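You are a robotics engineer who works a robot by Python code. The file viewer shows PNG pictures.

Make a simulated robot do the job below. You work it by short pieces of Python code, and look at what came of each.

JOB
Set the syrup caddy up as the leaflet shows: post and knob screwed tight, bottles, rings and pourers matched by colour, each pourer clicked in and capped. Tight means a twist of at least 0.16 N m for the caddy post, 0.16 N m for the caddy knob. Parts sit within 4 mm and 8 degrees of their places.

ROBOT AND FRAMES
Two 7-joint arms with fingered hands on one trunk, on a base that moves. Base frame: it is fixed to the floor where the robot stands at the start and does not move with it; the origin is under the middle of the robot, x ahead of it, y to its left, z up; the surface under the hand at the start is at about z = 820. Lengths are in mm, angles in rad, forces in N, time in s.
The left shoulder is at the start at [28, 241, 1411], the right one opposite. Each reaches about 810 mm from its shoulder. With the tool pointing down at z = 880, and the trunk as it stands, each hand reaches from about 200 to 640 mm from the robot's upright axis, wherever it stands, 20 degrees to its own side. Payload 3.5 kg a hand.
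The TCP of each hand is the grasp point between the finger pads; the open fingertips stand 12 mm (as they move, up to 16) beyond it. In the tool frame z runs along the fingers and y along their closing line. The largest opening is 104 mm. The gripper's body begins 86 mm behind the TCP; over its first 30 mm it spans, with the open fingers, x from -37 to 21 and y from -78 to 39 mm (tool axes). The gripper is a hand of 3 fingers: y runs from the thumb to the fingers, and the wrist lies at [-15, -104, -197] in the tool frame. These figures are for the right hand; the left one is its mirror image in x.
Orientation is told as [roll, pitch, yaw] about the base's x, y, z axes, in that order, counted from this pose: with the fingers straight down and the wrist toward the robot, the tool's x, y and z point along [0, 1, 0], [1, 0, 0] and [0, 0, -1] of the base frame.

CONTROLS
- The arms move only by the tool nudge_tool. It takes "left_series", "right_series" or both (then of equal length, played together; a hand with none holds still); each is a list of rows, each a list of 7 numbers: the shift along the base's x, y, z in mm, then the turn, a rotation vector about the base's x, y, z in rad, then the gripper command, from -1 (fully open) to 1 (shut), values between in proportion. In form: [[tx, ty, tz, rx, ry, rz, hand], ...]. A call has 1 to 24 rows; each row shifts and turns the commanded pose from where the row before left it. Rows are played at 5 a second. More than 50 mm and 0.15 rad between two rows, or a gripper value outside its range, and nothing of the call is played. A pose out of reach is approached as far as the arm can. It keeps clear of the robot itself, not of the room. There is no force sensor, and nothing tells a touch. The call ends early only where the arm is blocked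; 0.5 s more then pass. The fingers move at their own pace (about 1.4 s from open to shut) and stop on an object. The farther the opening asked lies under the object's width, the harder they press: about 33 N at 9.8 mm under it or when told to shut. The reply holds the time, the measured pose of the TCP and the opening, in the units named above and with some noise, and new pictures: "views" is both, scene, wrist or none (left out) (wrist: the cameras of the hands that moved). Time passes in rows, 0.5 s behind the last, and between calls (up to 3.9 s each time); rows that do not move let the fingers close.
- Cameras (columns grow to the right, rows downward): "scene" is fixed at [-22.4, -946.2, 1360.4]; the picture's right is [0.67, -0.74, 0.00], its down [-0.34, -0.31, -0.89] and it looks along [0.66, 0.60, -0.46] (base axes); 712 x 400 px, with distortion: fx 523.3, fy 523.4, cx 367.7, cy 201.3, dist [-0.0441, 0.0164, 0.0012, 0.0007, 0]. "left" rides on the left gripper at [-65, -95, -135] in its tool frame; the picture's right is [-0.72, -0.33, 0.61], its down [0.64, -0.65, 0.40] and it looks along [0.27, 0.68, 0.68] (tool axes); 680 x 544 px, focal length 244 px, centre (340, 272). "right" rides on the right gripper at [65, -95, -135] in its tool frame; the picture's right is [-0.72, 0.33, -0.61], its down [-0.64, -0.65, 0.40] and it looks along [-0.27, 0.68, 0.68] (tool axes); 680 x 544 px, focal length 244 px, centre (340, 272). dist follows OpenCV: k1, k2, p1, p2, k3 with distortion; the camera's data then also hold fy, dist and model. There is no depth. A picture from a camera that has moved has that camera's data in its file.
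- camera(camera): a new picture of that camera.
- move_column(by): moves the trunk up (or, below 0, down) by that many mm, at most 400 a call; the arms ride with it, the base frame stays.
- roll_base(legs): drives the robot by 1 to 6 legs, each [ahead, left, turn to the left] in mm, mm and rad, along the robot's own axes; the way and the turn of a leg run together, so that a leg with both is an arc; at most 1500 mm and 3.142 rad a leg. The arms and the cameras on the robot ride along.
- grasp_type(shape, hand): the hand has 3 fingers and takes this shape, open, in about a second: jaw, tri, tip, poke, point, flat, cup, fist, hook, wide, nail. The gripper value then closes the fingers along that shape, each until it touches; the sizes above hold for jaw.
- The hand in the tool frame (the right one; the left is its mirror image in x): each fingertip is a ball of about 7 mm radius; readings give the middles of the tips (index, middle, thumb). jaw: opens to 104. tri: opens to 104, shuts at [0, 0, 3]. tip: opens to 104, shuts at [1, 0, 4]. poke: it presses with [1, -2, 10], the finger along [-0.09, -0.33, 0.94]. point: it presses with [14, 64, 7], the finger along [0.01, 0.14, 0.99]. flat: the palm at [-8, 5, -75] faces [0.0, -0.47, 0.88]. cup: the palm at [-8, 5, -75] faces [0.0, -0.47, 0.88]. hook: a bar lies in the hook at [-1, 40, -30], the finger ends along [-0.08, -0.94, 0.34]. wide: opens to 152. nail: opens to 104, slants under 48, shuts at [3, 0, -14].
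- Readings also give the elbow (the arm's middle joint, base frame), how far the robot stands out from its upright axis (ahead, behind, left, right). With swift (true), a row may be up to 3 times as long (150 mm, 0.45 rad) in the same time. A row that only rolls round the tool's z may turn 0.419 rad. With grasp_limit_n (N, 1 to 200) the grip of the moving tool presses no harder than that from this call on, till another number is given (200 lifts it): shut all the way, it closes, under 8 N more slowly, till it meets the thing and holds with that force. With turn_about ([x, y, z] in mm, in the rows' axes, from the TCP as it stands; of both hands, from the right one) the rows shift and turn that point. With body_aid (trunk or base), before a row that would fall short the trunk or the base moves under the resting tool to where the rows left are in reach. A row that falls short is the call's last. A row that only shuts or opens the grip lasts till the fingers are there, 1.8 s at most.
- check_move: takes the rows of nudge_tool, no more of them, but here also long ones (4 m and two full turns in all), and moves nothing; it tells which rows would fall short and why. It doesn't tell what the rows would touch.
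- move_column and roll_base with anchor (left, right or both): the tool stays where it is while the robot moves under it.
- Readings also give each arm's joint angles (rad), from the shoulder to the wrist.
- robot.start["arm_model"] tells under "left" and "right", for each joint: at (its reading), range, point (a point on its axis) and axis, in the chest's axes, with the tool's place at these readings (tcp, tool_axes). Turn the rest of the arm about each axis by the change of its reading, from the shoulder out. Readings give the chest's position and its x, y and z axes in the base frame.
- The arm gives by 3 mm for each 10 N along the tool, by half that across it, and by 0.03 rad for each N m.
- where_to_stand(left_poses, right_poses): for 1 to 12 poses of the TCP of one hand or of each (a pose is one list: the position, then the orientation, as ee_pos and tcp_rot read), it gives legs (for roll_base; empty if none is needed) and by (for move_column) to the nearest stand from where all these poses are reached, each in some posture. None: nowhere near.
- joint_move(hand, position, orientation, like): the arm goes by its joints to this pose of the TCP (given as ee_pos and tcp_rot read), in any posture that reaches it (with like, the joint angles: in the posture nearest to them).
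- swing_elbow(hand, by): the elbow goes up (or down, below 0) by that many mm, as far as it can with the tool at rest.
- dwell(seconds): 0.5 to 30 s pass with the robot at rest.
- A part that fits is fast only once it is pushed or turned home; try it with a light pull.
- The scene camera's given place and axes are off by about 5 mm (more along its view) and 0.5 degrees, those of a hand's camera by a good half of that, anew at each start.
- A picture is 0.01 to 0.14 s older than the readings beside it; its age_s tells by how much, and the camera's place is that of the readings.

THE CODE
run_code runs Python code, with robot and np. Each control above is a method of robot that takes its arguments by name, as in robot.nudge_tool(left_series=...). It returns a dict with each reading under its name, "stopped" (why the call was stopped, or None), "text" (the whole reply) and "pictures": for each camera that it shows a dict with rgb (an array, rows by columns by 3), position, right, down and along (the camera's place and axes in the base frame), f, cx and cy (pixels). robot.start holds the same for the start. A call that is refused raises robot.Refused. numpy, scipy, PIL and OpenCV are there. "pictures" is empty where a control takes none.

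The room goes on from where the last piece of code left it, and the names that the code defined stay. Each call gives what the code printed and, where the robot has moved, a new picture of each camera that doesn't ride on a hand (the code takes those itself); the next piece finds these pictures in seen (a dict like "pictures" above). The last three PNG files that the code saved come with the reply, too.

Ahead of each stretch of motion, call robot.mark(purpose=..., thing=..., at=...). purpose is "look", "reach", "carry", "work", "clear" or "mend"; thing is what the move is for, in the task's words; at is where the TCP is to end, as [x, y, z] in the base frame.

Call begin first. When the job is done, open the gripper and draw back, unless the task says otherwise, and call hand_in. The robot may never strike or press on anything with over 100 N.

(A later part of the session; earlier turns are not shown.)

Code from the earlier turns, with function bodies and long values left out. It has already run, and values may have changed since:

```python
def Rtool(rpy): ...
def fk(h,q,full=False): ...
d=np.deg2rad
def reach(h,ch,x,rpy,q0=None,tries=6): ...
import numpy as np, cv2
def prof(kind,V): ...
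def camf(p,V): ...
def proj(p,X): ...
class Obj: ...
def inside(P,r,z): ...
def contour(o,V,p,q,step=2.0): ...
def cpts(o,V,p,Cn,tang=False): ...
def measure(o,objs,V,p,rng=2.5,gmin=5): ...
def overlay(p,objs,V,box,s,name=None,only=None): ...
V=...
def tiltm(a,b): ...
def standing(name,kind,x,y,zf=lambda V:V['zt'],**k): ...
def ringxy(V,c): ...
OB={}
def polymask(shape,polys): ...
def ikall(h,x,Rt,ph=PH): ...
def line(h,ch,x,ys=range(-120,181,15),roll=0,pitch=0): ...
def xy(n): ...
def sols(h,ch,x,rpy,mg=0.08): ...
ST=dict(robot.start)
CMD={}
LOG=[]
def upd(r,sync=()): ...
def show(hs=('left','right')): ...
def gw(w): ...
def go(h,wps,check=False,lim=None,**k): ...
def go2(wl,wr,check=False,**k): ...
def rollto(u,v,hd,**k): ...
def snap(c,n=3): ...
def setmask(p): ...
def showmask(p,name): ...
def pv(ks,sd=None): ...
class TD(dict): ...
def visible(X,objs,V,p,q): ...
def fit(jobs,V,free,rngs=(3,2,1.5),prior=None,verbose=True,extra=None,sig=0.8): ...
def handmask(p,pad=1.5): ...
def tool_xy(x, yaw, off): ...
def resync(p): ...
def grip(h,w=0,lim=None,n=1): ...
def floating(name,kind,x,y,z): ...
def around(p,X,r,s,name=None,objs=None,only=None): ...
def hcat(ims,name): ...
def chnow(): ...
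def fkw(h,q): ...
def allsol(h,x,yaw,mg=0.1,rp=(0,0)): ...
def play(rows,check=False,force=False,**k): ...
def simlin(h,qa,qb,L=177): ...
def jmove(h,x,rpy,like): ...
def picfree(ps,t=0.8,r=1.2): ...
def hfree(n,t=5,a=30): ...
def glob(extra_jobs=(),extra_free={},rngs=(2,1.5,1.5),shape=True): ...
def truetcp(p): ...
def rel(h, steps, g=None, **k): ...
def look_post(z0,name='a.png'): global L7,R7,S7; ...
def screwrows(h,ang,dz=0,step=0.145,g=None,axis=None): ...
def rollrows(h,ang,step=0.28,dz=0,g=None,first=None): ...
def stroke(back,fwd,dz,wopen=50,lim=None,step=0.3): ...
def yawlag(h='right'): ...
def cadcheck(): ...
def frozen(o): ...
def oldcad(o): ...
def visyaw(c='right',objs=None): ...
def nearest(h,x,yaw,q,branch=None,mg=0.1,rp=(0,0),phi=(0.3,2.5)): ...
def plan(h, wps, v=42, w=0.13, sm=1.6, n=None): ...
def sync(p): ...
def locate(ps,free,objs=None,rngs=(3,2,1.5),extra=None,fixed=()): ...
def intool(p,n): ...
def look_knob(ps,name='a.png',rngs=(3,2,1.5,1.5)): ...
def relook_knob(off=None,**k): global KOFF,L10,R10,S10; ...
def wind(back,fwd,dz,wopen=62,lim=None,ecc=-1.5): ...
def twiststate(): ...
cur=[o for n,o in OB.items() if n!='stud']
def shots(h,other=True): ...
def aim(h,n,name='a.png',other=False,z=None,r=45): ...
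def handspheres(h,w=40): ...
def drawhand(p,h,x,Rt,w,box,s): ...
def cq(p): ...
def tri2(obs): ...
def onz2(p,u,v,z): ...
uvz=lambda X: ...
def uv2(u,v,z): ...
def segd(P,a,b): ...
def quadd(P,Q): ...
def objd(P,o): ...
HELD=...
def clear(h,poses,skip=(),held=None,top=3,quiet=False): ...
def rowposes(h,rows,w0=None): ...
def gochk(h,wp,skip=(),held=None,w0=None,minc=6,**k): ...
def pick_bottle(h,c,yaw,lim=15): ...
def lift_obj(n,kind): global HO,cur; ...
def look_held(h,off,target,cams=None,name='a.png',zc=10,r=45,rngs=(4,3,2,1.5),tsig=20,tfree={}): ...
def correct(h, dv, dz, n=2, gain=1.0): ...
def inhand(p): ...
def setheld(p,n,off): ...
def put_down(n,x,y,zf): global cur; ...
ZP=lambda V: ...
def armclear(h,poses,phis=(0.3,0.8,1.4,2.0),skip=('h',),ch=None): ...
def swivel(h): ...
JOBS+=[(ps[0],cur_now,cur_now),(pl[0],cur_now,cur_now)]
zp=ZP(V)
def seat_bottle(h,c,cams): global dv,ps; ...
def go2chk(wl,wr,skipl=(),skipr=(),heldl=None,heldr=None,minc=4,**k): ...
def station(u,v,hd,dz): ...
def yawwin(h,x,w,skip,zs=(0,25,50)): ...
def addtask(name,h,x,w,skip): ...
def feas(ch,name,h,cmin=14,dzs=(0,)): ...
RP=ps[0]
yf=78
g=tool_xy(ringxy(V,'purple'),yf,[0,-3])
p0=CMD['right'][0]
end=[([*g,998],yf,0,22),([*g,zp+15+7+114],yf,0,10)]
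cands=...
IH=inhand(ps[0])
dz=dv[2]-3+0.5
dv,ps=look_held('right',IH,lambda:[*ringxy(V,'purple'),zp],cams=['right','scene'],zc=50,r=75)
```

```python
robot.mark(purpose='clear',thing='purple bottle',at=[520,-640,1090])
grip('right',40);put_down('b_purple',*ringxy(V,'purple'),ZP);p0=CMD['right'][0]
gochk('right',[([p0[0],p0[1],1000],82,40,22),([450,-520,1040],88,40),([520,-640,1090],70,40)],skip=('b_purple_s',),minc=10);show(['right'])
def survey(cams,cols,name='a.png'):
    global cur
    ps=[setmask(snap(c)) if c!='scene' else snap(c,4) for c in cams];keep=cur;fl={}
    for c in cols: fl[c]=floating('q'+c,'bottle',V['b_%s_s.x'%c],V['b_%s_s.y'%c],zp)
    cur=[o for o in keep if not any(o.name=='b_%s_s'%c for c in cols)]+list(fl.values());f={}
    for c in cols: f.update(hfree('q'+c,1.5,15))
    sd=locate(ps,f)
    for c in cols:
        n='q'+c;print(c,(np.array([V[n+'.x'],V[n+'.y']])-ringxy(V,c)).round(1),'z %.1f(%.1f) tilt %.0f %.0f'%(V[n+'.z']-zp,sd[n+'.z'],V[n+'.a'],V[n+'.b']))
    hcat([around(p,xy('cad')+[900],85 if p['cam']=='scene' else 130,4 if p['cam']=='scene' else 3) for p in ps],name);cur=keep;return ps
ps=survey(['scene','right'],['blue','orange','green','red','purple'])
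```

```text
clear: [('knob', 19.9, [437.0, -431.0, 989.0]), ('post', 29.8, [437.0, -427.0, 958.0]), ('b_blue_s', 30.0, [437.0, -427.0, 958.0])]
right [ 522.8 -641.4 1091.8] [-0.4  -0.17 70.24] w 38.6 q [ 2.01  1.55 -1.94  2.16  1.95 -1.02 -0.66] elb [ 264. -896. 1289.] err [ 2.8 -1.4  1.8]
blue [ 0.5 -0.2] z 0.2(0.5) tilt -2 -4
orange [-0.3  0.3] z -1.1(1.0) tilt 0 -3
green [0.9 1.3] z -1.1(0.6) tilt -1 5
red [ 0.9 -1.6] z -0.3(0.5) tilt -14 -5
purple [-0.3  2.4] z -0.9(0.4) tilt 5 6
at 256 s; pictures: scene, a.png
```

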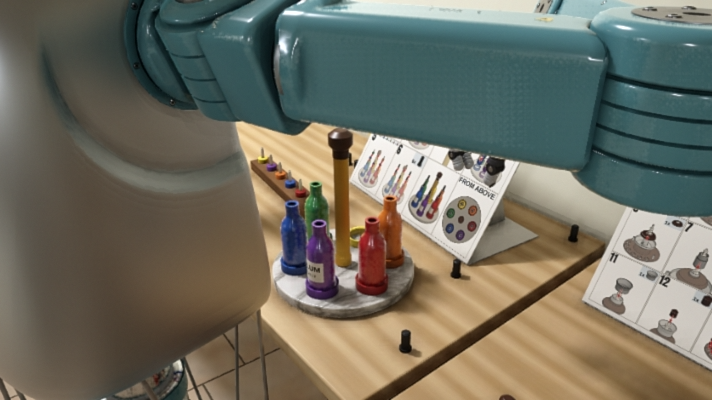

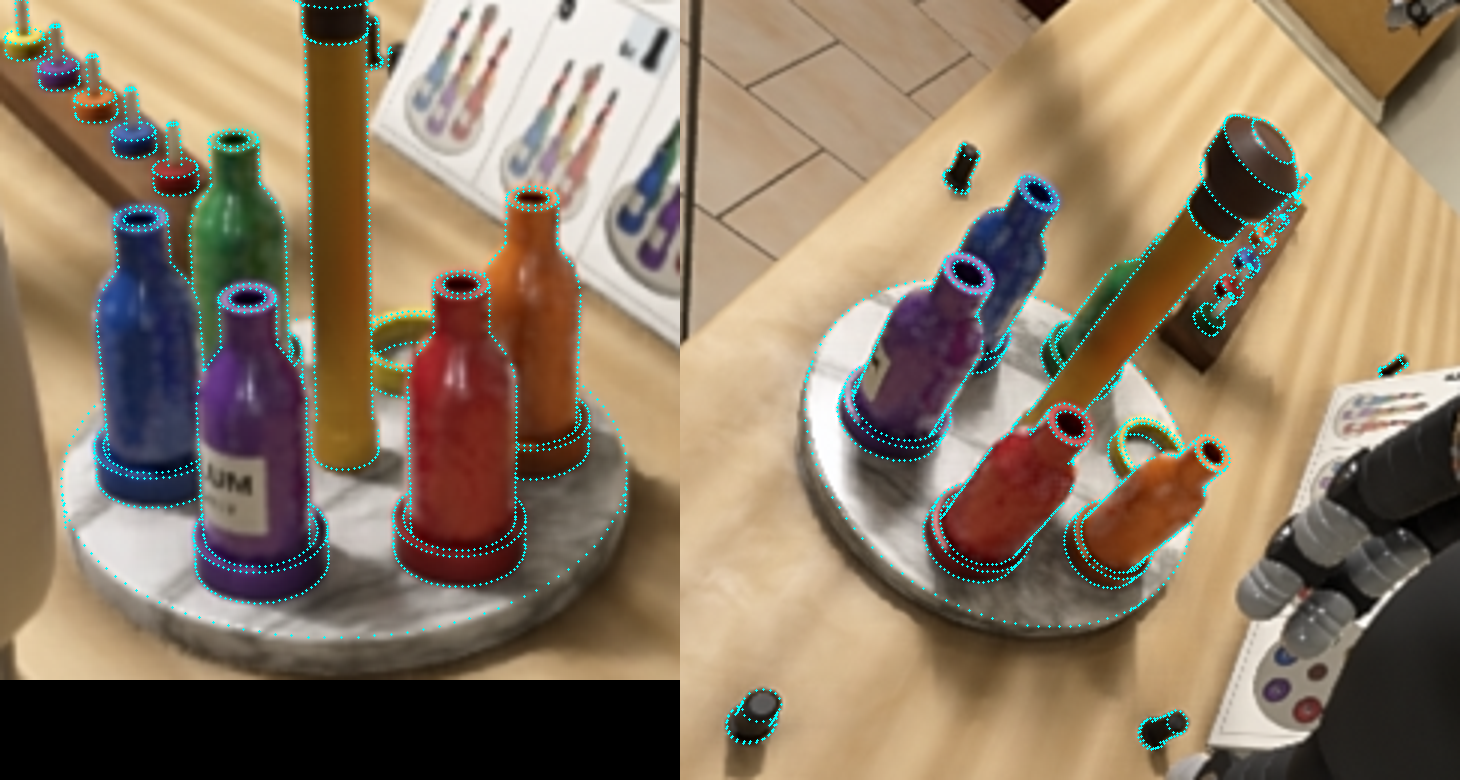

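```python
gy=tool_xy(xy('b_yellow'),-20,[1.5,0.5])
robot.mark(purpose='reach',thing='yellow bottle',at=[float(gy[0]),float(gy[1]),935])
r=rollto(197,-130,-31);print(ST['robot x, y, heading'])
r=upd(robot.move_column(by=-78),('left','right'));show();print(ST['chest position'],ST['chest axes'][0],ST['trunk travel left (down, up)'])
wp=[([800,-120,1015],-32,46),([*gy,1000],-20,46),([*gy,975],-20,46,20)]
rows=plan('left',wp);clear('left',rowposes('left',rows));print(armclear('left',rowposes('left',rows)[::3]));print(play({'left':rows},check=True))
```

```text
[172.8, -157.9, -0.53]
left [ 669.6 -197.4 1013.1] [  0.06   0.   -47.33] w 44.0 q [ 1.19  1.1  -1.    2.31  1.01 -1.36  0.83] elb [ 606.  164. 1147.] err [0. 0. 0.]
right [ 321.2 -599.9 1013.7] [ 0.   -0.23 35.35] w 38.6 q [ 1.8   1.61 -1.68  2.22  1.94 -1.03 -0.64] elb [ -34. -666. 1209.] err [0. 0. 0.]
[210.2, -180.5, 1213.7] [0.8539, -0.5059, -0.1224] [-307.0, 448.0]
clear: [('wall', 20.0, [968.0, -84.0, 975.0]), ('b_yellow', 25.0, [968.0, -84.0, 975.0]), ('leaflet', 43.1, [855.0, -108.0, 1010.0])]
{0.3: ('p_purple', 99), 0.8: ('p_yellow', 130), 1.4: ('leaflet', 137), 2.0: ('leaflet', 137)}
every row is in reach
left fingertips at the last pose, as now bent (base frame): [[993.0, -99.0, 970.0], [1000.0, -84.0, 970.0], [940.0, -74.0, 971.0]]
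at 260 s; pictures: scene
```

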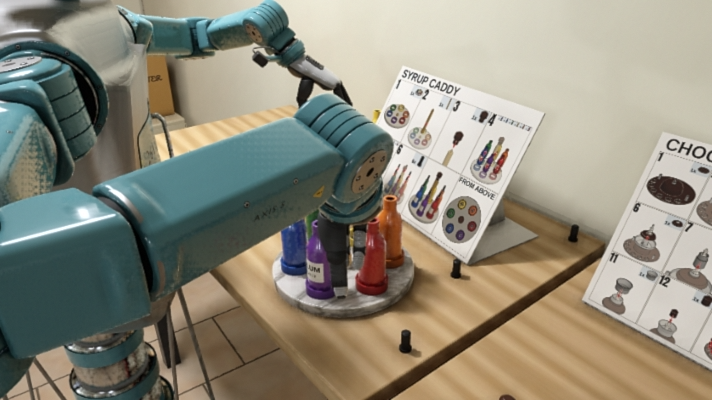

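```python
play({'left':rows});show(['left'])
ps=aim('left','b_yellow',r=70);JOBS.append((ps[0],list(cur),list(cur)))
overlay(ps[0],cur,V,(0,0,680,544),2,'b.png')
```

```text
left [966.7 -83.8 974.3] [  0.     0.06 -19.88] w 44.0 q [ 1.3   0.89 -0.96  1.07  1.03 -1.08  0.3 ] elb [ 634.  102. 1146.] err [-0.97  0.63 -0.7 ]
b_yellow [968.3  -83.23] tcp [969.02 -82.31 973.46] vs reading [ 2.32  1.49 -0.84]
at 262 s; pictures: scene, a.png, b.png
```

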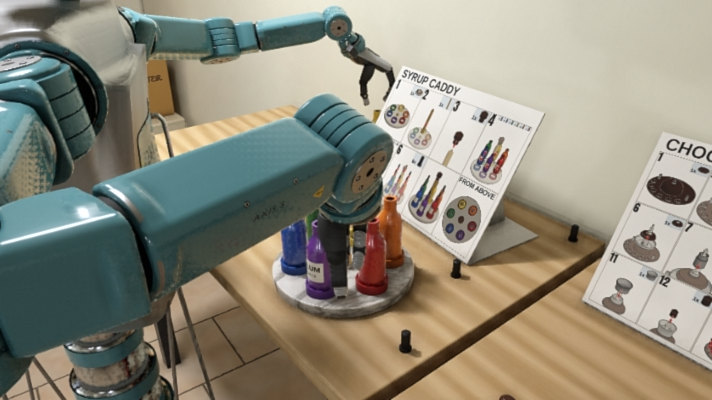

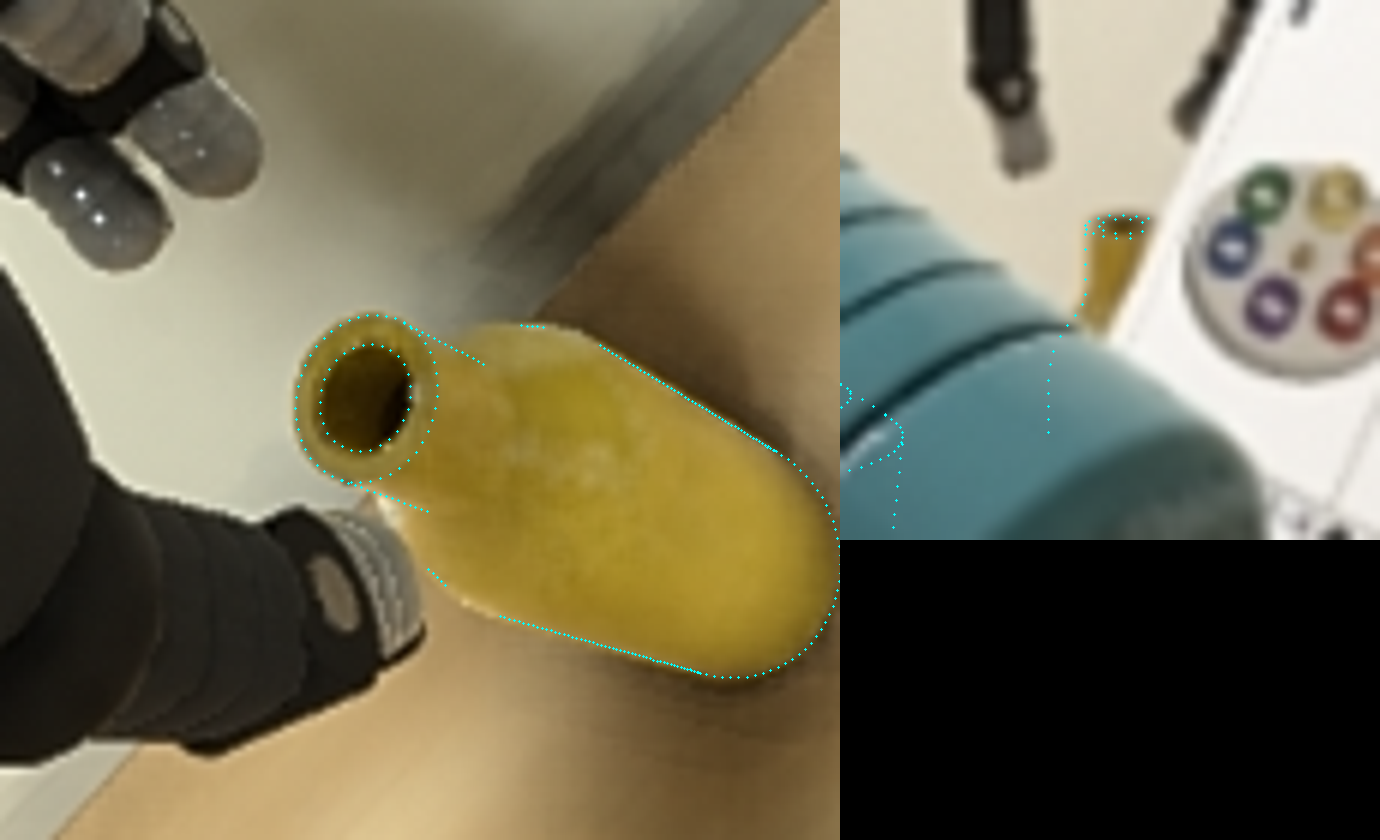

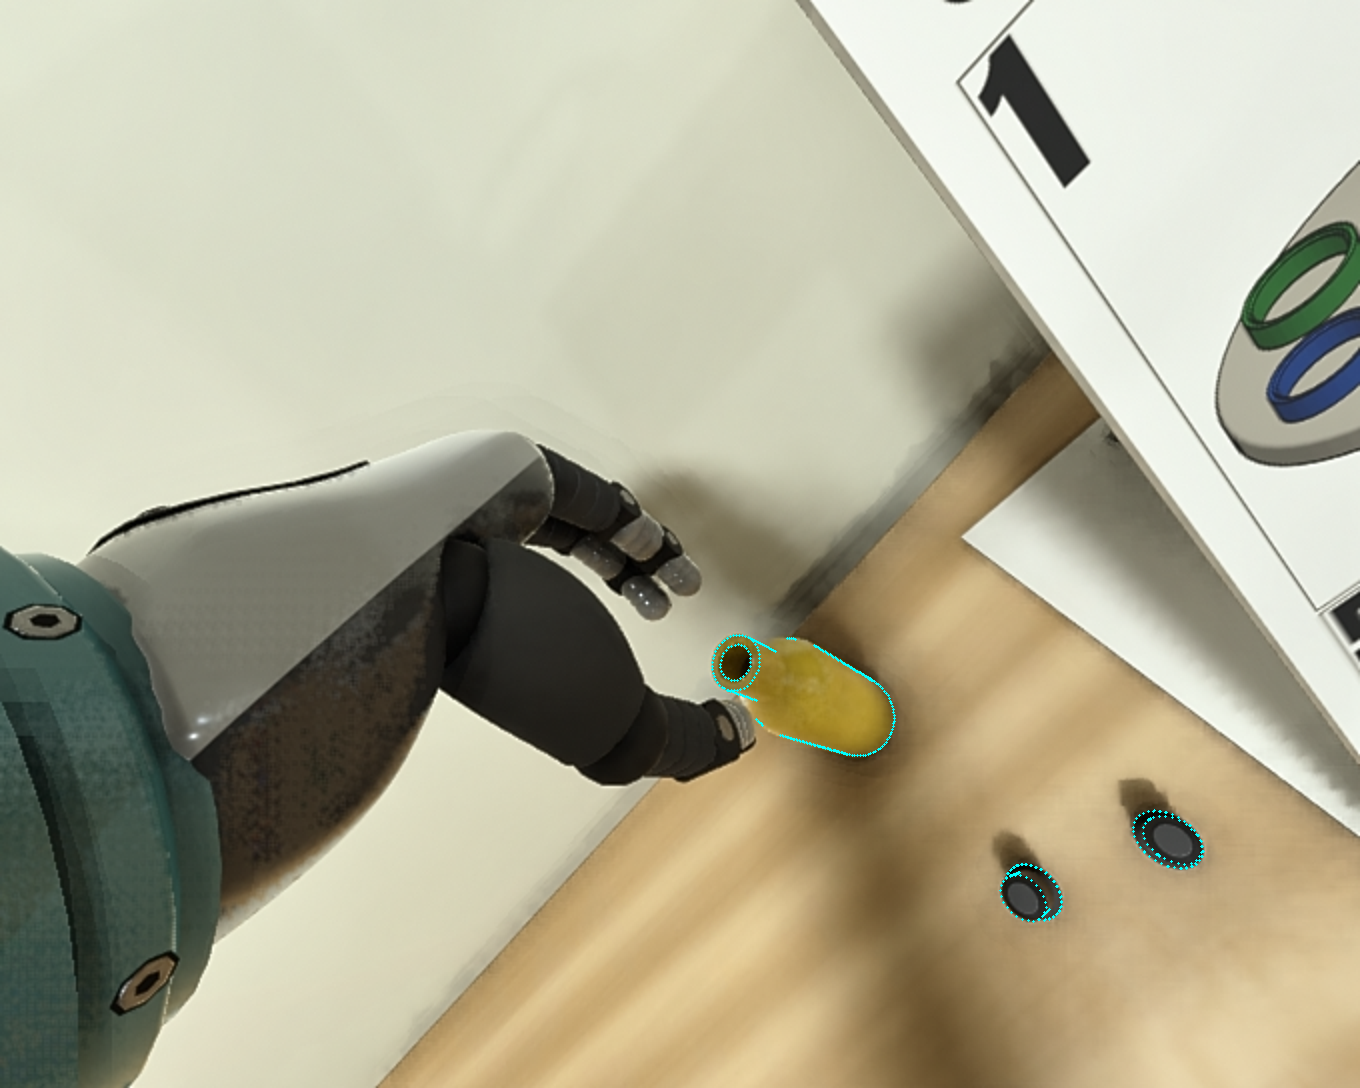

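```python
import inspect
show()
names=['pick_bottle','seat_bottle','put_down','look_held','correct','lift_obj','setheld','inhand','aim','gochk','go','plan','play','rel','grip','tool_xy','locate','floating','standing','hfree','sync','truetcp','intool','survey','snap','setmask','shots','rollto','upd']
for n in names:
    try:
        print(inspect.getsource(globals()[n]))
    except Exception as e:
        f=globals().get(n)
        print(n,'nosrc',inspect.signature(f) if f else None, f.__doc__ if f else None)
```

```text
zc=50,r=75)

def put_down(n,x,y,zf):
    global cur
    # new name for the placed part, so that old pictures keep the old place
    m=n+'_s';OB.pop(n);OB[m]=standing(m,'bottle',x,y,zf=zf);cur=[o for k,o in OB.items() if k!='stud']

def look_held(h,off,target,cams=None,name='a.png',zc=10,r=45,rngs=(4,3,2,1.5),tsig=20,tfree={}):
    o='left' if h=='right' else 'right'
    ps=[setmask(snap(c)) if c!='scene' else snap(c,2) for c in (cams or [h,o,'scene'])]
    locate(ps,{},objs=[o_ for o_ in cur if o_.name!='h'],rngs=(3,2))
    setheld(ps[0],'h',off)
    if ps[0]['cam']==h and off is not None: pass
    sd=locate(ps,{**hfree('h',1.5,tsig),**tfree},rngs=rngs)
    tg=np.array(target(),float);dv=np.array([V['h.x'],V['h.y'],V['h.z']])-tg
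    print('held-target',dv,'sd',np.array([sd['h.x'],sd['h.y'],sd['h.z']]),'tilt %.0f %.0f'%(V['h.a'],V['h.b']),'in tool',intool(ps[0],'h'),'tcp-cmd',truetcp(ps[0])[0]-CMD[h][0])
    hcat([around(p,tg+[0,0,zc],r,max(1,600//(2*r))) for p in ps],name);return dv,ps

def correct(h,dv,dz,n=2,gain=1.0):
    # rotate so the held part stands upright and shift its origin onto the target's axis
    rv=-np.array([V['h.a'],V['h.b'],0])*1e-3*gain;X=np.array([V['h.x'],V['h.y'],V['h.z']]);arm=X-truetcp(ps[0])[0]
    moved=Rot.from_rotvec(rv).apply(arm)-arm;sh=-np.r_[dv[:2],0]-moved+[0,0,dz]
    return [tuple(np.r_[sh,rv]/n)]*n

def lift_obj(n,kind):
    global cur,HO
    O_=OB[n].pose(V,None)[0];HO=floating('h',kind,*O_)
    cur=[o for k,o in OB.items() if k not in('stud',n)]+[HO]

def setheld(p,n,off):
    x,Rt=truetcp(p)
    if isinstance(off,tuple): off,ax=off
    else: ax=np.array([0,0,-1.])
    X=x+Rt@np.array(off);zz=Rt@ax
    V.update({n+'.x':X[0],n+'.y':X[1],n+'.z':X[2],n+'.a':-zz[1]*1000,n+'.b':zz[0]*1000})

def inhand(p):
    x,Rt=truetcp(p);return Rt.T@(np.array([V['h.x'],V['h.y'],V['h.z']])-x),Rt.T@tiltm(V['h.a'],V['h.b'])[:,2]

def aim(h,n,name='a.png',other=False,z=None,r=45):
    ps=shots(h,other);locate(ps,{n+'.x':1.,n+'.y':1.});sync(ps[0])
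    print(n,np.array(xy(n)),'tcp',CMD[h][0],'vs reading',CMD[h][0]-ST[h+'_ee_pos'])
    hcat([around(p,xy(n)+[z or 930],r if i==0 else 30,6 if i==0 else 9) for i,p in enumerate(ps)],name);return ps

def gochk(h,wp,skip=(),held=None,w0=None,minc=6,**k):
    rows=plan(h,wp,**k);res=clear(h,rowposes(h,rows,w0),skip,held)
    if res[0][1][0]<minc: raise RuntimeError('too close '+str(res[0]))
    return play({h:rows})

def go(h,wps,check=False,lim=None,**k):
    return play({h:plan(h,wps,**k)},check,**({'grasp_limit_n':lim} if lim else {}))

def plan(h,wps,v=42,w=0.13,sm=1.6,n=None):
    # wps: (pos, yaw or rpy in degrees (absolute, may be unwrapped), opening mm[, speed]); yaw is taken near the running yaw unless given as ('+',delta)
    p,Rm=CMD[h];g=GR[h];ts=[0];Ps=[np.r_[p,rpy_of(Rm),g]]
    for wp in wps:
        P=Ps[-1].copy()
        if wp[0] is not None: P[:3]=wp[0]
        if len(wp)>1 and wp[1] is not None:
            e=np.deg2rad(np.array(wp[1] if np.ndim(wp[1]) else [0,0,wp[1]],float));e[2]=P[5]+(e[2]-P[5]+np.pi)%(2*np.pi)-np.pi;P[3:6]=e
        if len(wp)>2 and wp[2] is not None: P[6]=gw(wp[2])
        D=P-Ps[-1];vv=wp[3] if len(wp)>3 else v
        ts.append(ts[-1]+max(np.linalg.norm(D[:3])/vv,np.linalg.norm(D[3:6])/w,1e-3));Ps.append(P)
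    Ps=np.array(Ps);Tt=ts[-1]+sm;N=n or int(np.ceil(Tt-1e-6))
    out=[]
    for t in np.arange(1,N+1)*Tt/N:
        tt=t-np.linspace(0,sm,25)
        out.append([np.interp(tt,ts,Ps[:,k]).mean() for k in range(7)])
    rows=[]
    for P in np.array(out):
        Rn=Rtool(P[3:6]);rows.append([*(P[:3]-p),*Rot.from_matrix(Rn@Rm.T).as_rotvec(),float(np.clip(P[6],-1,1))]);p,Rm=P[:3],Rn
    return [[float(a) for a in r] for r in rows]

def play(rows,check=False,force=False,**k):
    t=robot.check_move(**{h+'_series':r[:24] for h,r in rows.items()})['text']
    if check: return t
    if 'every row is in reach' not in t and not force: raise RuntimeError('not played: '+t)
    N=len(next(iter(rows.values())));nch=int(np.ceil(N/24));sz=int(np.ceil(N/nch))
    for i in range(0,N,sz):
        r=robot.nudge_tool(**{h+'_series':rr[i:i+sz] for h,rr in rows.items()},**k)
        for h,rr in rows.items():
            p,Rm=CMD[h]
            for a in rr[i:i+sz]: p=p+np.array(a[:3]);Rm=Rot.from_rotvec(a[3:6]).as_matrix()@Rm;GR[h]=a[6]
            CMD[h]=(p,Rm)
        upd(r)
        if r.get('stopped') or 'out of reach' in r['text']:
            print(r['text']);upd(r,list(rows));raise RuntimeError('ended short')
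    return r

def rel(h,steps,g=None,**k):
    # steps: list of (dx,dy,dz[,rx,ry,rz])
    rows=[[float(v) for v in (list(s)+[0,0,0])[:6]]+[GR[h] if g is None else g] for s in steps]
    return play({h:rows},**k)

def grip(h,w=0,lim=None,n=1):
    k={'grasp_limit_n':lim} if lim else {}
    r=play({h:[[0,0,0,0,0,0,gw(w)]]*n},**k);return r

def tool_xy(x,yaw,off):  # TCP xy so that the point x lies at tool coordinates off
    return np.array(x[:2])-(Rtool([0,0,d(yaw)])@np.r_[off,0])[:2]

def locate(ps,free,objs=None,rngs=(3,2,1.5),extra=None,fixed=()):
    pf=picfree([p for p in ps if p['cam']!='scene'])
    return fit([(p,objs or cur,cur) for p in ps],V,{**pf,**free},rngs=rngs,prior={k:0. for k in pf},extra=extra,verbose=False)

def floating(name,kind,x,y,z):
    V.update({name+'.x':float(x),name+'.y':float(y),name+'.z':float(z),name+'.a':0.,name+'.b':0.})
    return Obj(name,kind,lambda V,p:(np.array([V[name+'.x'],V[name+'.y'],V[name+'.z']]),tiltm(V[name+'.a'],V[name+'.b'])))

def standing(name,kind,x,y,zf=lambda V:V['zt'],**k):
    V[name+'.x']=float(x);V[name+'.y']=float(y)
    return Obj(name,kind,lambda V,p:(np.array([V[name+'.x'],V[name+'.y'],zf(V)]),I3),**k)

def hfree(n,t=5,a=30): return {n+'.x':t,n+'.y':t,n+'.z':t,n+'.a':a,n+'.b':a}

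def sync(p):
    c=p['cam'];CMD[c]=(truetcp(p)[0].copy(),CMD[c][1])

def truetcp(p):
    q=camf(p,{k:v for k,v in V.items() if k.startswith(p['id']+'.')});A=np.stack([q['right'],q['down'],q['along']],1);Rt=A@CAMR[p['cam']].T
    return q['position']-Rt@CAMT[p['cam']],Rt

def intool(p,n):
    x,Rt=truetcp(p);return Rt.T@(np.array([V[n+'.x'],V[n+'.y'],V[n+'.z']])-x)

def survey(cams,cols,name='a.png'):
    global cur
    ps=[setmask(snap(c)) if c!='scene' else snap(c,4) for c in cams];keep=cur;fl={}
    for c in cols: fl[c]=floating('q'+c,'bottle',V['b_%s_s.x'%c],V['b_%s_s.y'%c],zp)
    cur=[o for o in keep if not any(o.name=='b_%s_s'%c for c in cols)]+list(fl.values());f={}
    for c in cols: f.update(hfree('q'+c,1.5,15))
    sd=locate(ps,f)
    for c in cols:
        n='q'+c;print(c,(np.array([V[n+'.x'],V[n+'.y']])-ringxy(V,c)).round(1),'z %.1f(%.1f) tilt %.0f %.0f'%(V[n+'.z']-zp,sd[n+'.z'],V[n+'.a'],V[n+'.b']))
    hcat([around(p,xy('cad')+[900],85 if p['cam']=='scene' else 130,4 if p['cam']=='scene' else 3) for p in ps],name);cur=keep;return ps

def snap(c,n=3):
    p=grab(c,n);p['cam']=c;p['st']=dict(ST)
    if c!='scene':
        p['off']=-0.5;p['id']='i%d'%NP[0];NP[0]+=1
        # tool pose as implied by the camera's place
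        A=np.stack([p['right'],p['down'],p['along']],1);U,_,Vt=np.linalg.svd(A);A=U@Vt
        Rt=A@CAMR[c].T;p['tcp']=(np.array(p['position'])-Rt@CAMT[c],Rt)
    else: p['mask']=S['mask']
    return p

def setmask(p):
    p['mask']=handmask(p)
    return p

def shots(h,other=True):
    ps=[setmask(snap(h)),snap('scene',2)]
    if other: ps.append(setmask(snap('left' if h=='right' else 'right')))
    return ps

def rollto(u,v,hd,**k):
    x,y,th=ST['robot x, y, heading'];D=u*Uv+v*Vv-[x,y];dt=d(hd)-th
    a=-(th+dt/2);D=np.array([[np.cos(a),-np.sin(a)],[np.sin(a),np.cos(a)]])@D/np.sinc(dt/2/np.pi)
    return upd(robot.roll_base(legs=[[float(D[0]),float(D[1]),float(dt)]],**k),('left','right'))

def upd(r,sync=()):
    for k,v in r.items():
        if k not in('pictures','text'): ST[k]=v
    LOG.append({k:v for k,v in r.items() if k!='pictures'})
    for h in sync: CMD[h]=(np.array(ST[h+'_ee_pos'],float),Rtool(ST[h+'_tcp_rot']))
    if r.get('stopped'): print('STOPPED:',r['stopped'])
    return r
at 262 s; pictures: none, as the robot has not moved
```

```python
show()
print(list(OB))
```

```text
left [966.7 -83.8 974.3] [  0.     0.06 -19.88] w 44.0 q [ 1.3   0.89 -0.96  1.07  1.03 -1.08  0.3 ] elb [ 634.  102. 1146.] err [-2.32 -1.49  0.84]
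right [ 321.1 -599.8 1013.7] [ 0.   -0.23 35.35] w 38.6 q [ 1.8   1.61 -1.68  2.22  1.94 -1.03 -0.65] elb [ -33. -666. 1208.] err [-0.1  0.1  0. ]
['plate', 'stud', 'r_green', 'r_yellow', 'r_orange', 'r_red', 'r_purple', 'r_blue', 'b_yellow', 'p_yellow', 'p_purple', 'p_orange', 'p_blue', 'p_red', 'p_green', 'c1', 'c2', 'c3', 'c4', 'c5', 'c6', 'post', 'knob', 'b_blue_s', 'b_orange_s', 'b_green_s', 'b_red_s', 'b_purple_s']
at 262 s; pictures: none, as the robot has not moved
```

```python
robot.mark(purpose='reach',thing='yellow bottle',at=[969,-82,935])
pick_bottle('left','yellow',-20,13)
lift_obj('b_yellow','bottle')
ry=ringxy(V,'yellow');print(ry)
g=tool_xy(ry,-70,[0,-3]);zh=zp+15+7+114
x0=CMD['left'][0]
wp=[([x0[0],x0[1],x0[2]+25],-20,None,20),([x0[0]-25,x0[1]-3,1010],-22,None),([800,-140,1022],-38,None),([g[0]+45,g[1]+55,1022],-65,None),([g[0]+6,g[1]+5,1005],-70,None,30),([g[0],g[1],zh],-70,None,18)]
rows=plan('left',wp);print(len(rows));clear('left',rowposes('left',rows,24),skip=('h','table'),held=('bottle',114),top=6);print(play({'left':rows},True))
```

```text
clear: [('wall', 19.2, [969.0, -83.0, 972.0]), ('leaflet', 72.4, [967.0, -84.0, 935.0]), ('c2', 95.9, [967.0, -84.0, 935.0])]
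12.6 [[-5.7, 10.9, 5.1], [10.7, 12.7, 4.4], [0.6, -17.0, 2.9]]
[ 591.44 -375.09]
18
clear: [('r_yellow', 3.5, [592.0, -378.0, 977.0]), ('plate', 8.4, [592.0, -378.0, 977.0]), ('leaflet', 12.7, [829.0, -130.0, 1019.0]), ('wall', 26.8, [967.0, -84.0, 941.0]), ('r_orange', 32.6, [592.0, -378.0, 977.0]), ('b_orange_s', 36.2, [592.0, -378.0, 977.0])]
every row is in reach
left fingertips at the last pose, as now bent (base frame): [[590.0, -392.0, 973.0], [606.0, -388.0, 974.0], [586.0, -363.0, 975.0]]
at 265 s; pictures: scene
```

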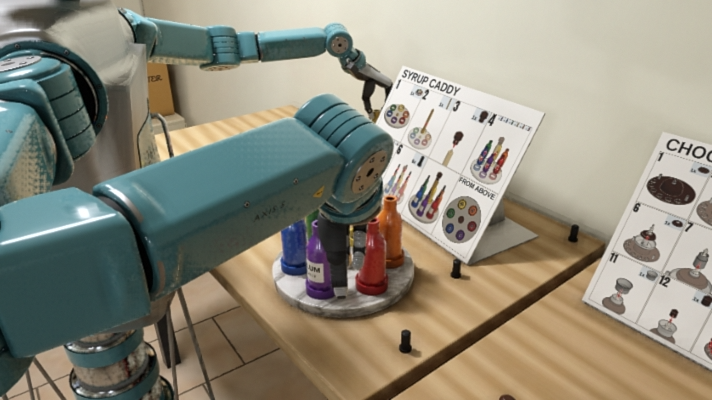

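```python
print([(round(l['time'],0) if 'time' in l else None,l.get('left_grip_width')) for l in LOG[-40:]])
wp=[([x0[0],x0[1],x0[2]+25],-20,None,20),([x0[0]-25,x0[1]+3,1010],-22,None),([790,-110,1022],-38,None),([g[0]+45,g[1]+55,1022],-65,None),([g[0]+6,g[1]+5,1005],-70,None,30),([g[0],g[1],zh],-70,None,18)]
rows=plan('left',wp);print(len(rows));clear('left',rowposes('left',rows,24),skip=('h','table'),held=('bottle',114),top=9);print(play({'left':rows},True))
```

```text
[(182.0, 72.3), (183.0, 72.3), (185.0, 72.3), (188.0, 72.3), (189.0, 72.3), (190.0, 72.3), (192.0, 72.3), (195.0, 46.4), (196.0, 46.4), (197.0, 46.4), (202.0, 46.4), (204.0, 46.4), (205.0, 46.4), (207.0, 40.7), (209.0, 40.7), (213.0, 40.7), (215.0, 14.6), (218.0, 13.2), (220.0, 12.9), (221.0, 40.1), (224.0, 45.2), (225.0, 40.7), (227.0, 13.6), (231.0, 13.0), (233.0, 13.1), (234.0, 37.7), (238.0, 43.8), (239.0, 44.0), (242.0, 44.0), (244.0, 44.0), (245.0, 44.0), (250.0, 44.0), (252.0, 44.0), (254.0, 44.0), (256.0, 44.0), (258.0, 44.0), (260.0, 44.0), (262.0, 44.0), (264.0, 39.3), (265.0, 12.6)]
18
clear: [('r_yellow', 3.5, [592.0, -378.0, 977.0]), ('plate', 8.4, [592.0, -378.0, 977.0]), ('wall', 26.8, [967.0, -84.0, 941.0]), ('r_orange', 32.6, [592.0, -378.0, 977.0]), ('b_orange_s', 36.2, [592.0, -378.0, 977.0]), ('c2', 37.0, [877.0, -94.0, 1015.0]), ('leaflet', 37.1, [817.0, -107.0, 1020.0]), ('r_green', 37.7, [592.0, -378.0, 977.0]), ('c3', 39.3, [857.0, -98.0, 1017.0])]
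every row is in reach
left fingertips at the last pose, as now bent (base frame): [[590.0, -392.0, 973.0], [606.0, -388.0, 974.0], [586.0, -364.0, 975.0]]
at 265 s; pictures: scene
```

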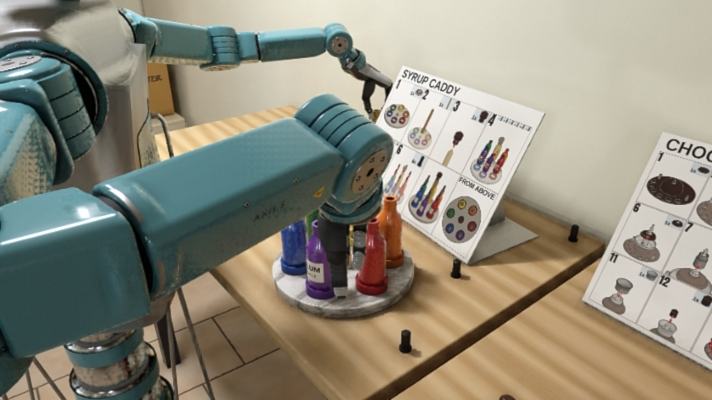

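```python
robot.mark(purpose='carry',thing='yellow bottle',at=[float(g[0]),float(g[1]),float(zp+114)])
play({'left':rows});show()
dv,ps=look_held('left',(np.array([0,-3,114.]),np.array([0.02,0.03,-1])),lambda:[*ringxy(V,'yellow'),zp],cams=['left','scene','right'],zc=60,r=75,tsig=40,rngs=(5,4,3,2,1.5))
```

```text
left [ 592.2 -379.3  976.9] [ -0.23  -0.06 -69.9 ] w 12.5 q [ 1.26  0.49 -1.19  1.98  0.88 -1.35  0.67] elb [ 633.  -10. 1105.] err [-0.26 -1.4  -0.53]
right [ 321.1 -600.  1013.4] [ 0.   -0.23 35.35] w 38.6 q [ 1.81  1.61 -1.68  2.22  1.94 -1.03 -0.64] elb [ -37. -666. 1209.] err [-0.1 -0.1 -0.3]
held-target [ 1.51  1.23 21.86] sd [0.22 0.18 0.43] tilt 26 20 in tool [  2.03  -6.66 113.13] tcp-cmd [ 1.31 -2.32 -0.98]
at 269 s; pictures: scene, a.png
```

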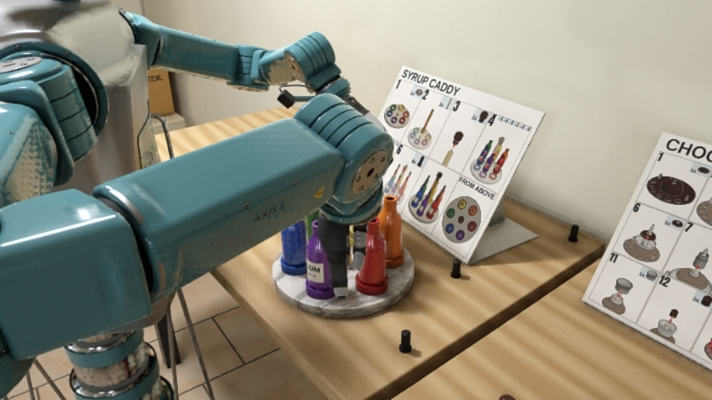

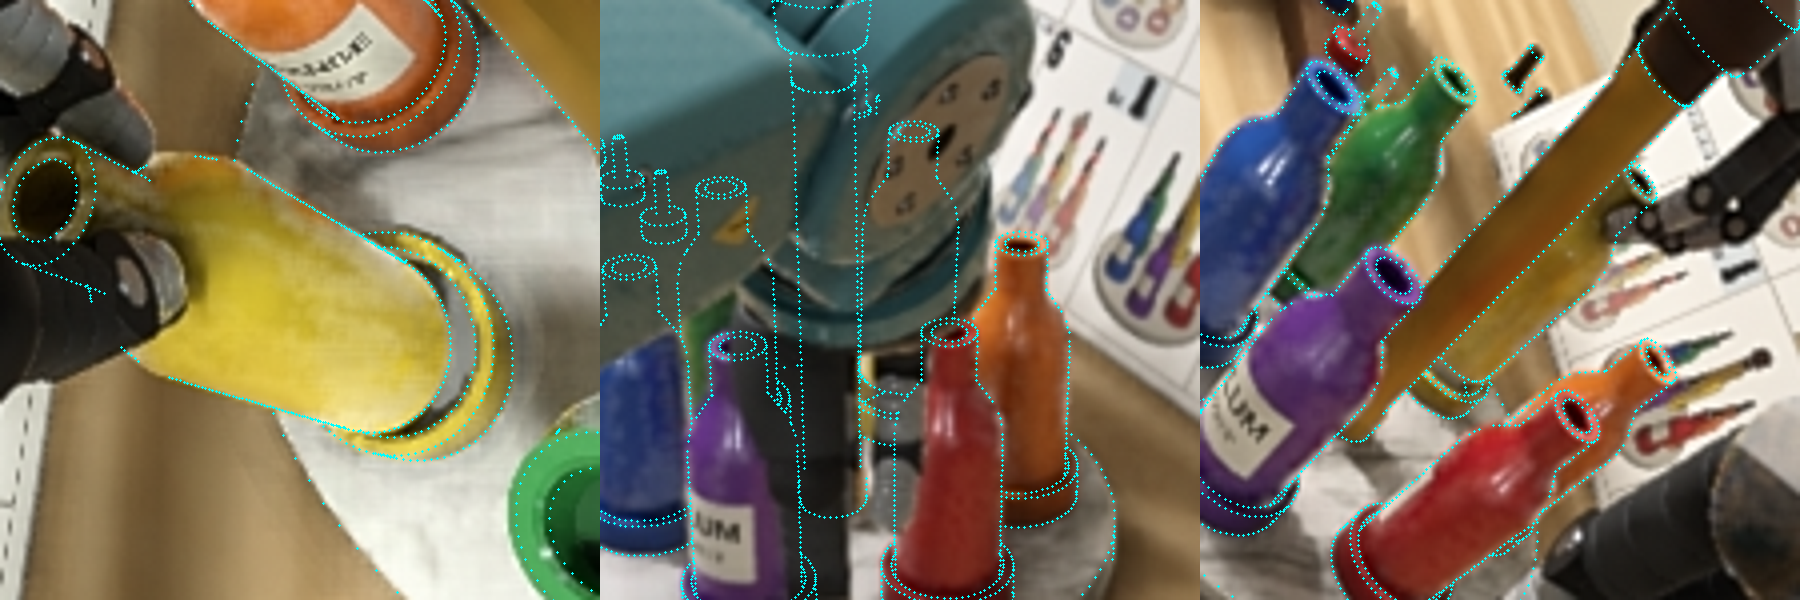

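```python
seat_bottle('left','yellow',['left','right']);show()
```

```text
held-target [-1.63  1.57  1.28] sd [0.58 0.38 0.54] tilt 11 -5 in tool [  1.54  -8.22 112.9 ] tcp-cmd [ 0.35 -1.99  0.43]
left [ 587.4 -378.7  956.3] [  0.52  -1.83 -69.96] w 12.5 q [ 1.2   0.51 -1.22  2.01  0.79 -1.3   0.69] elb [ 625.   -3. 1087.] err [-1.25 -2.46  0.91]
right [ 321.1 -600.  1013.4] [ 0.   -0.23 35.35] w 38.6 q [ 1.81  1.61 -1.68  2.22  1.94 -1.03 -0.64] elb [ -37. -666. 1209.] err [-0.1 -0.1 -0.3]
at 271 s; pictures: scene, a.png
```

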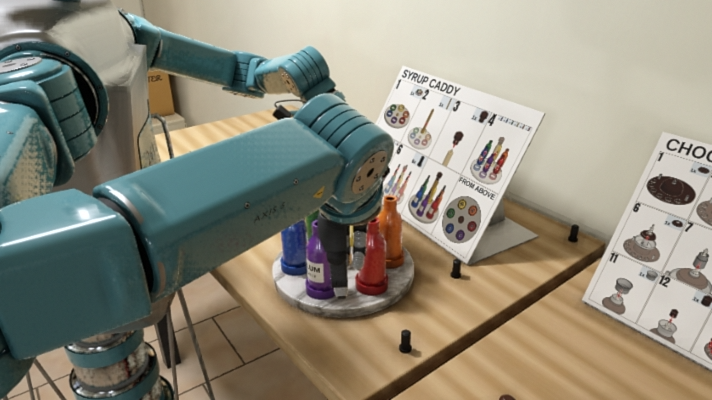

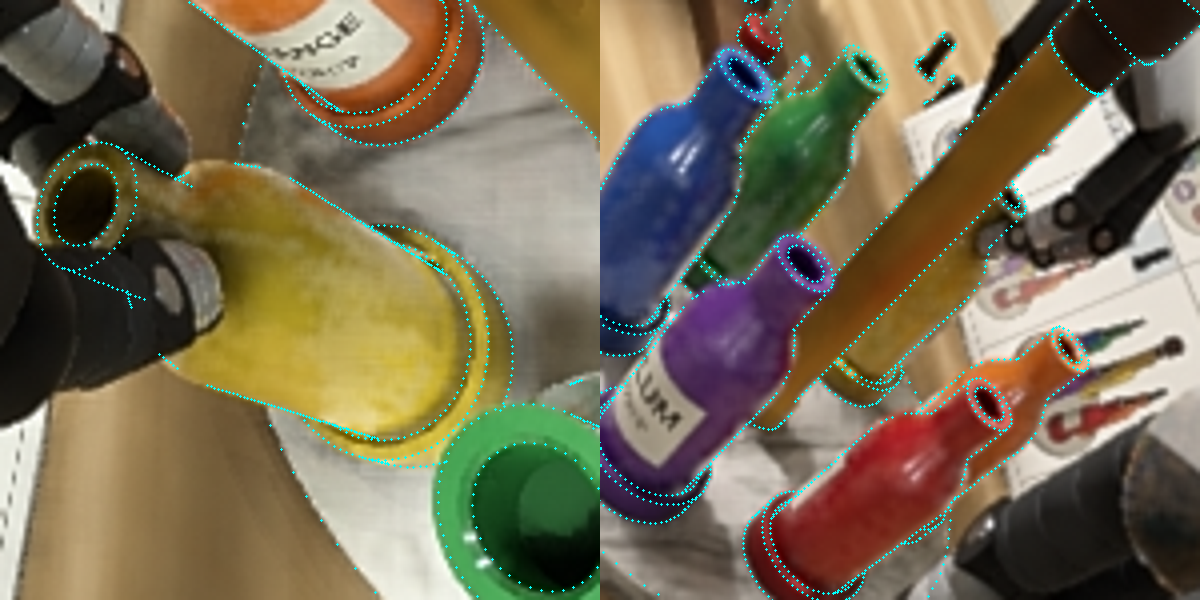

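```python
rel('left',[(0,0,-0.8)])
robot.mark(purpose='clear',thing='yellow bottle',at=[588,-378,1010])
grip('left',40);put_down('b_yellow',*ringxy(V,'yellow'),ZP);show()
for n in ['p_yellow','p_purple','p_orange','p_blue','p_red','p_green']: print(n,np.round(xy(n),1),OB[n].pose(V,None)[0].round(1))
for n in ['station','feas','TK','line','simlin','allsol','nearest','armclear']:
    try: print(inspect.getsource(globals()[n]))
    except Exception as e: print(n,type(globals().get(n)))
```

```text
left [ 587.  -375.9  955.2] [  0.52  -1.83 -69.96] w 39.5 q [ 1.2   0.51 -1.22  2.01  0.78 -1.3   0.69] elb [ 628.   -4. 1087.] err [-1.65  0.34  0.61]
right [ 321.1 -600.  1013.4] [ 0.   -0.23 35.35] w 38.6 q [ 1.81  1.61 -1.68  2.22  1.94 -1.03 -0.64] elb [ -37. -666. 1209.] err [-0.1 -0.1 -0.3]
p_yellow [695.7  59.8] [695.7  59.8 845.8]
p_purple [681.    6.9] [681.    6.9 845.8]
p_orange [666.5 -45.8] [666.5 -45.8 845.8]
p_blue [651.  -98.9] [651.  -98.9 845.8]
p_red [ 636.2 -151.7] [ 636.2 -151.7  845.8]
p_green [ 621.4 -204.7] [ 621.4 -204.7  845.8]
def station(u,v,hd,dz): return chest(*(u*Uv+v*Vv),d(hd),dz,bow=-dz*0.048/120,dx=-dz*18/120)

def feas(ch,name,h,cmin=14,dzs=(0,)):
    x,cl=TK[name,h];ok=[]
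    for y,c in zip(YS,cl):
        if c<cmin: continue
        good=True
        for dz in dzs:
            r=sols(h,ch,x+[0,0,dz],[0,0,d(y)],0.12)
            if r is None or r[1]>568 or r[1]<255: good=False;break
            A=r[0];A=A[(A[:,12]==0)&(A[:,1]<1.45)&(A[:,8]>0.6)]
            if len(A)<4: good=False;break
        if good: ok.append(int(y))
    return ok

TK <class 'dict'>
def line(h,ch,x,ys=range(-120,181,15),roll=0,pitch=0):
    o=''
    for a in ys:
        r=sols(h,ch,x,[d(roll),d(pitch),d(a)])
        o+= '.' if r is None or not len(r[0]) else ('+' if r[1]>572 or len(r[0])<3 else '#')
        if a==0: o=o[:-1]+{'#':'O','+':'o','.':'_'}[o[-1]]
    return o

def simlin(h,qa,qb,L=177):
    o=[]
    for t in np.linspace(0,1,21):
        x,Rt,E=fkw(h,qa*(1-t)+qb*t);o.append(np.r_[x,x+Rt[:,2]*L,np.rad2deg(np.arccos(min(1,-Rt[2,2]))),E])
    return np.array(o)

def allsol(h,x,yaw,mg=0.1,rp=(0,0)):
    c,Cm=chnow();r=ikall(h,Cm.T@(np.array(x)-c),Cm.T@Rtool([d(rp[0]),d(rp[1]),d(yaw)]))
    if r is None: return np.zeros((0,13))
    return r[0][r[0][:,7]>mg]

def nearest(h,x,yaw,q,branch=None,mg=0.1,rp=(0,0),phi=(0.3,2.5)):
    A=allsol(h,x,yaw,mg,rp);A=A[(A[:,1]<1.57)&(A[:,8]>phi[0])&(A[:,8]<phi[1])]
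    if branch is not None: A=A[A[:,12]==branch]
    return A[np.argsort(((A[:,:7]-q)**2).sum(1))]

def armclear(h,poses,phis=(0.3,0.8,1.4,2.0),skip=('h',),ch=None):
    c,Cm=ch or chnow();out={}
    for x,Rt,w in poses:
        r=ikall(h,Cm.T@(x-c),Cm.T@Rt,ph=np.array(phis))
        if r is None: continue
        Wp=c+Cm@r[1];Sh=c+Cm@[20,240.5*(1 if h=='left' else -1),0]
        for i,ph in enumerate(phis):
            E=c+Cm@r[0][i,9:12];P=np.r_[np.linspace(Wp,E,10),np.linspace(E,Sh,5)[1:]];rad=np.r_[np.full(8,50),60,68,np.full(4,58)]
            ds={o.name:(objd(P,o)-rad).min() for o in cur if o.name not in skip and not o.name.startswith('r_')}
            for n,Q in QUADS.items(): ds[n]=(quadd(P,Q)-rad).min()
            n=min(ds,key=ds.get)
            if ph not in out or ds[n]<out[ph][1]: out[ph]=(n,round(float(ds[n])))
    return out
at 273 s; pictures: scene
```

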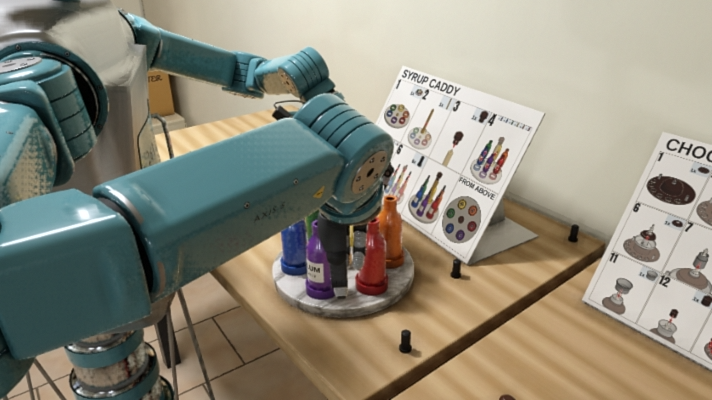

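```python
def line2(h,ch,x,ys=range(-120,121,15)):
    o=''
    for a in ys:
        r=sols(h,ch,np.array(x,float),[0,0,d(a)],0.12);c='.'
        if r is not None and len(r[0]):
            A=r[0];A=A[(A[:,12]==0)&(A[:,1]<1.5)&(A[:,8]>0.5)]
            c='#' if (len(A)>=4 and 250<r[1]<570) else '+'
        if a==0: c={'#':'O','+':'o','.':'_'}[c]
        o+=c
    return o
cols=['green','yellow','orange','red','purple','blue']
chs={'now':chnow(),'Q':station(185,-130,-8,-198),'Q2':station(197,-130,-15,-198)}
print(' '*22+'   '.join('%-35s'%k for k in chs))
for nm,x in [('p_'+c,[*xy('p_'+c),858]) for c in cols]+[('m_'+c,[*ringxy(V,c),978]) for c in cols]+[(c,[*xy(c),845]) for c in ['c1','c2','c3','c4','c5','c6']]+[('s_'+c,[*ringxy(V,c),1020]) for c in cols]:
    print('%-20s'%nm,'   '.join(line2('left',ch,x)+' '+line2('right',ch,x) for ch in chs.values()))
```

```text
                      now                                   Q                                     Q2                                 
p_green              ########O##++++## .......#O#####...   ########O#####+.. ...#####O########   ########O####++++ ....####O########
p_yellow             ########O#####+++ ........_........   ########O#######+ ........_........   ########O######++ ........_........
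p_orange             ########O###++++# ........_........   ########O#####+++ ........_#####...   ########O####++++ ........_........
p_red                ########O##++++## ........_.##.....   ########O#####+++ .....###O########   ########O####++++ ......##O#######.
p_purple             ########O####++++ ........_........   ########O######++ ........_........   ########O#####+++ ........_........
p_blue               ########O###+++## ........_........   ########O#####+++ .......#O#######.   ########O####++++ ........O######..
m_green              ########O##+++### ..######O########   ########O+....... ++++###._..######   ########O#+...... +++#####O########
m_yellow             ########O###++... .+######O########   ########_........ ++######O########   ########O#....... ++######O########
m_orange             ########O#....... +#######O########   ........_........ ++######O########   #######._........ +#######O########
m_red                ########_........ +#######O########   ........_........ +++#...._.#######   .####..._........ ++###..._########
m_purple             ########_........ +++##..._.#######   ####...._........ #+......_....####   #####..._........ #++....._....####
m_blue               #####..._#++++### ++++...._.#######   #####..._........ ##++...._.....###   #####..._........ #+++...._....####
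c1                   ........_....#### ........_...#####   ###....._.....+## ##......_....####   ##......_.....### +......._....####
c2                   ..######O######.. ........_........   .....+##O#+...... ........_........   ....####O###+.... ........_........
c3                   .#######O######.. ........_........   .....###O#+...... ........_........   ...+####O###+.... ........_........
c4                   ........_........ ########O########   ........_........ +#######O########   ........_........ +#######O########
c5                   ...+##.._........ .+######O###.....   ........_........ ########O######+.   ........_........ ########O#####+..
c6                   ........_........ ........_........   ........_........ ........_........   ........_........ ........_........
s_green              ########O#++++++# .++#####O########   ########O+....... ++++###._..######   ########O#+...... +++#####_########
s_yellow             ########O##++.... .+######O########   ########_........ ++######O########   ########O#....... ++######O########
s_orange             ########O#....... ++######O########   ........_........ +#######O########   #######._........ +#######O########
s_red                ########_........ +#######O########   ........_........ ++##...._.#######   .####..._........ ++###..._.#######
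s_purple             ########_........ +++##..._.#######   ####...._........ #+......_....####   #####..._........ ++......_....####
s_blue               ####...._.+++++## +++....._..######   #####..._........ #+++...._.....###   #####..._........ #+++...._....####
at 273 s; pictures: none, as the robot has not moved
```

```python
print(HELD.keys())
ys=list(range(-120,121,15));print(' '*18,' '.join('%4d'%y for y in ys))
for z,w in((972,40),(1015,30)):
  for h in('left','right'):
    for c in cols:
        o=[]
        for y in ys:
            res=clear(h,[(np.array([*ringxy(V,c),z]),Rtool([0,0,d(y)]),w)],skip=('b_%s_s'%c,'table'),quiet=True);o.append(res[0][1][0])
        print('%4d %-6s %-6s'%(z,h,c),' '.join('%4d'%v for v in o))
```

```text
dict_keys(['bottle', 'pourer', 'cap'])
                   -120 -105  -90  -75  -60  -45  -30  -15    0   15   30   45   60   75   90  105  120
 972 left   green    16   17   17   20   26   30   35   36   38   27   12    7    0   -9  -15  -13   -6
 972 left   yellow   26   30   35   36   38   27   12    7    0   -9  -15  -13   -6    5   18   26   26
 972 left   orange   38   27   12    7    0   -9  -15  -13   -6    5   18   26   26   21   18   18   16
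 972 left   red       0   -9  -15  -13   -6    5   18   26   26   21   18   18   16   17   17   20   26
 972 left   purple   -6    5   18   26   26   21   18   18   16   17   17   20   26   30   35   36   38
 972 left   blue     26   21   18   18   16   17   17   20   26   30   35   36   38   27   12    7    0
 972 right  green    18   17   16   17   18   19   23   26   24   13    0   -9  -15  -13   -6    4    7
 972 right  yellow   18   19   23   26   24   13    0   -9  -15  -13   -6    4    7   17   34   38   35
 972 right  orange   24   13    0   -9  -15  -13   -6    4    7   17   34   38   35   34   28   25   18
 972 right  red     -15  -13   -6    4    7   17   34   38   35   34   28   25   18   17   16   17   18
 972 right  purple    7   17   34   38   35   34   28   25   18   17   16   17   18   19   23   26   24
 972 right  blue     35   34   28   25   18   17   16   17   18   19   23   26   24   13    0   -9  -15
1015 left   green    13   15   14   17   22   29   36   44   50   43   34   26   19   14   13   16   22
1015 left   yellow   22   29   36   44   50   43   34   26   19   14   13   16   22   31   37   37   33
1015 left   orange   50   43   34   26   19   14   13   16   22   31   37   37   33   28   21   16   13
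1015 left   red      19   14   13   16   22   31   37   37   33   28   21   16   13   15   14   17   22
1015 left   purple   22   31   37   37   33   28   21   16   13   15   14   17   22   29   36   44   50
1015 left   blue     33   28   21   16   13   15   14   17   22   29   36   44   50   43   34   26   19
1015 right  green    16   15   14   14   18   23   30   35   37   36   28   20   15   13   15   21   29
1015 right  yellow   18   23   30   35   37   36   28   20   15   13   15   21   29   38   47   49   42
1015 right  orange   37   36   28   20   15   13   15   21   29   38   47   49   42   34   26   20   16
1015 right  red      15   13   15   21   29   38   47   49   42   34   26   20   16   15   14   14   18
1015 right  purple   29   38   47   49   42   34   26   20   16   15   14   14   18   23   30   35   37
1015 right  blue     42   34   26   20   16   15   14   14   18   23   30   35   37   36   28   20   15
at 273 s; pictures: none, as the robot has not moved
```

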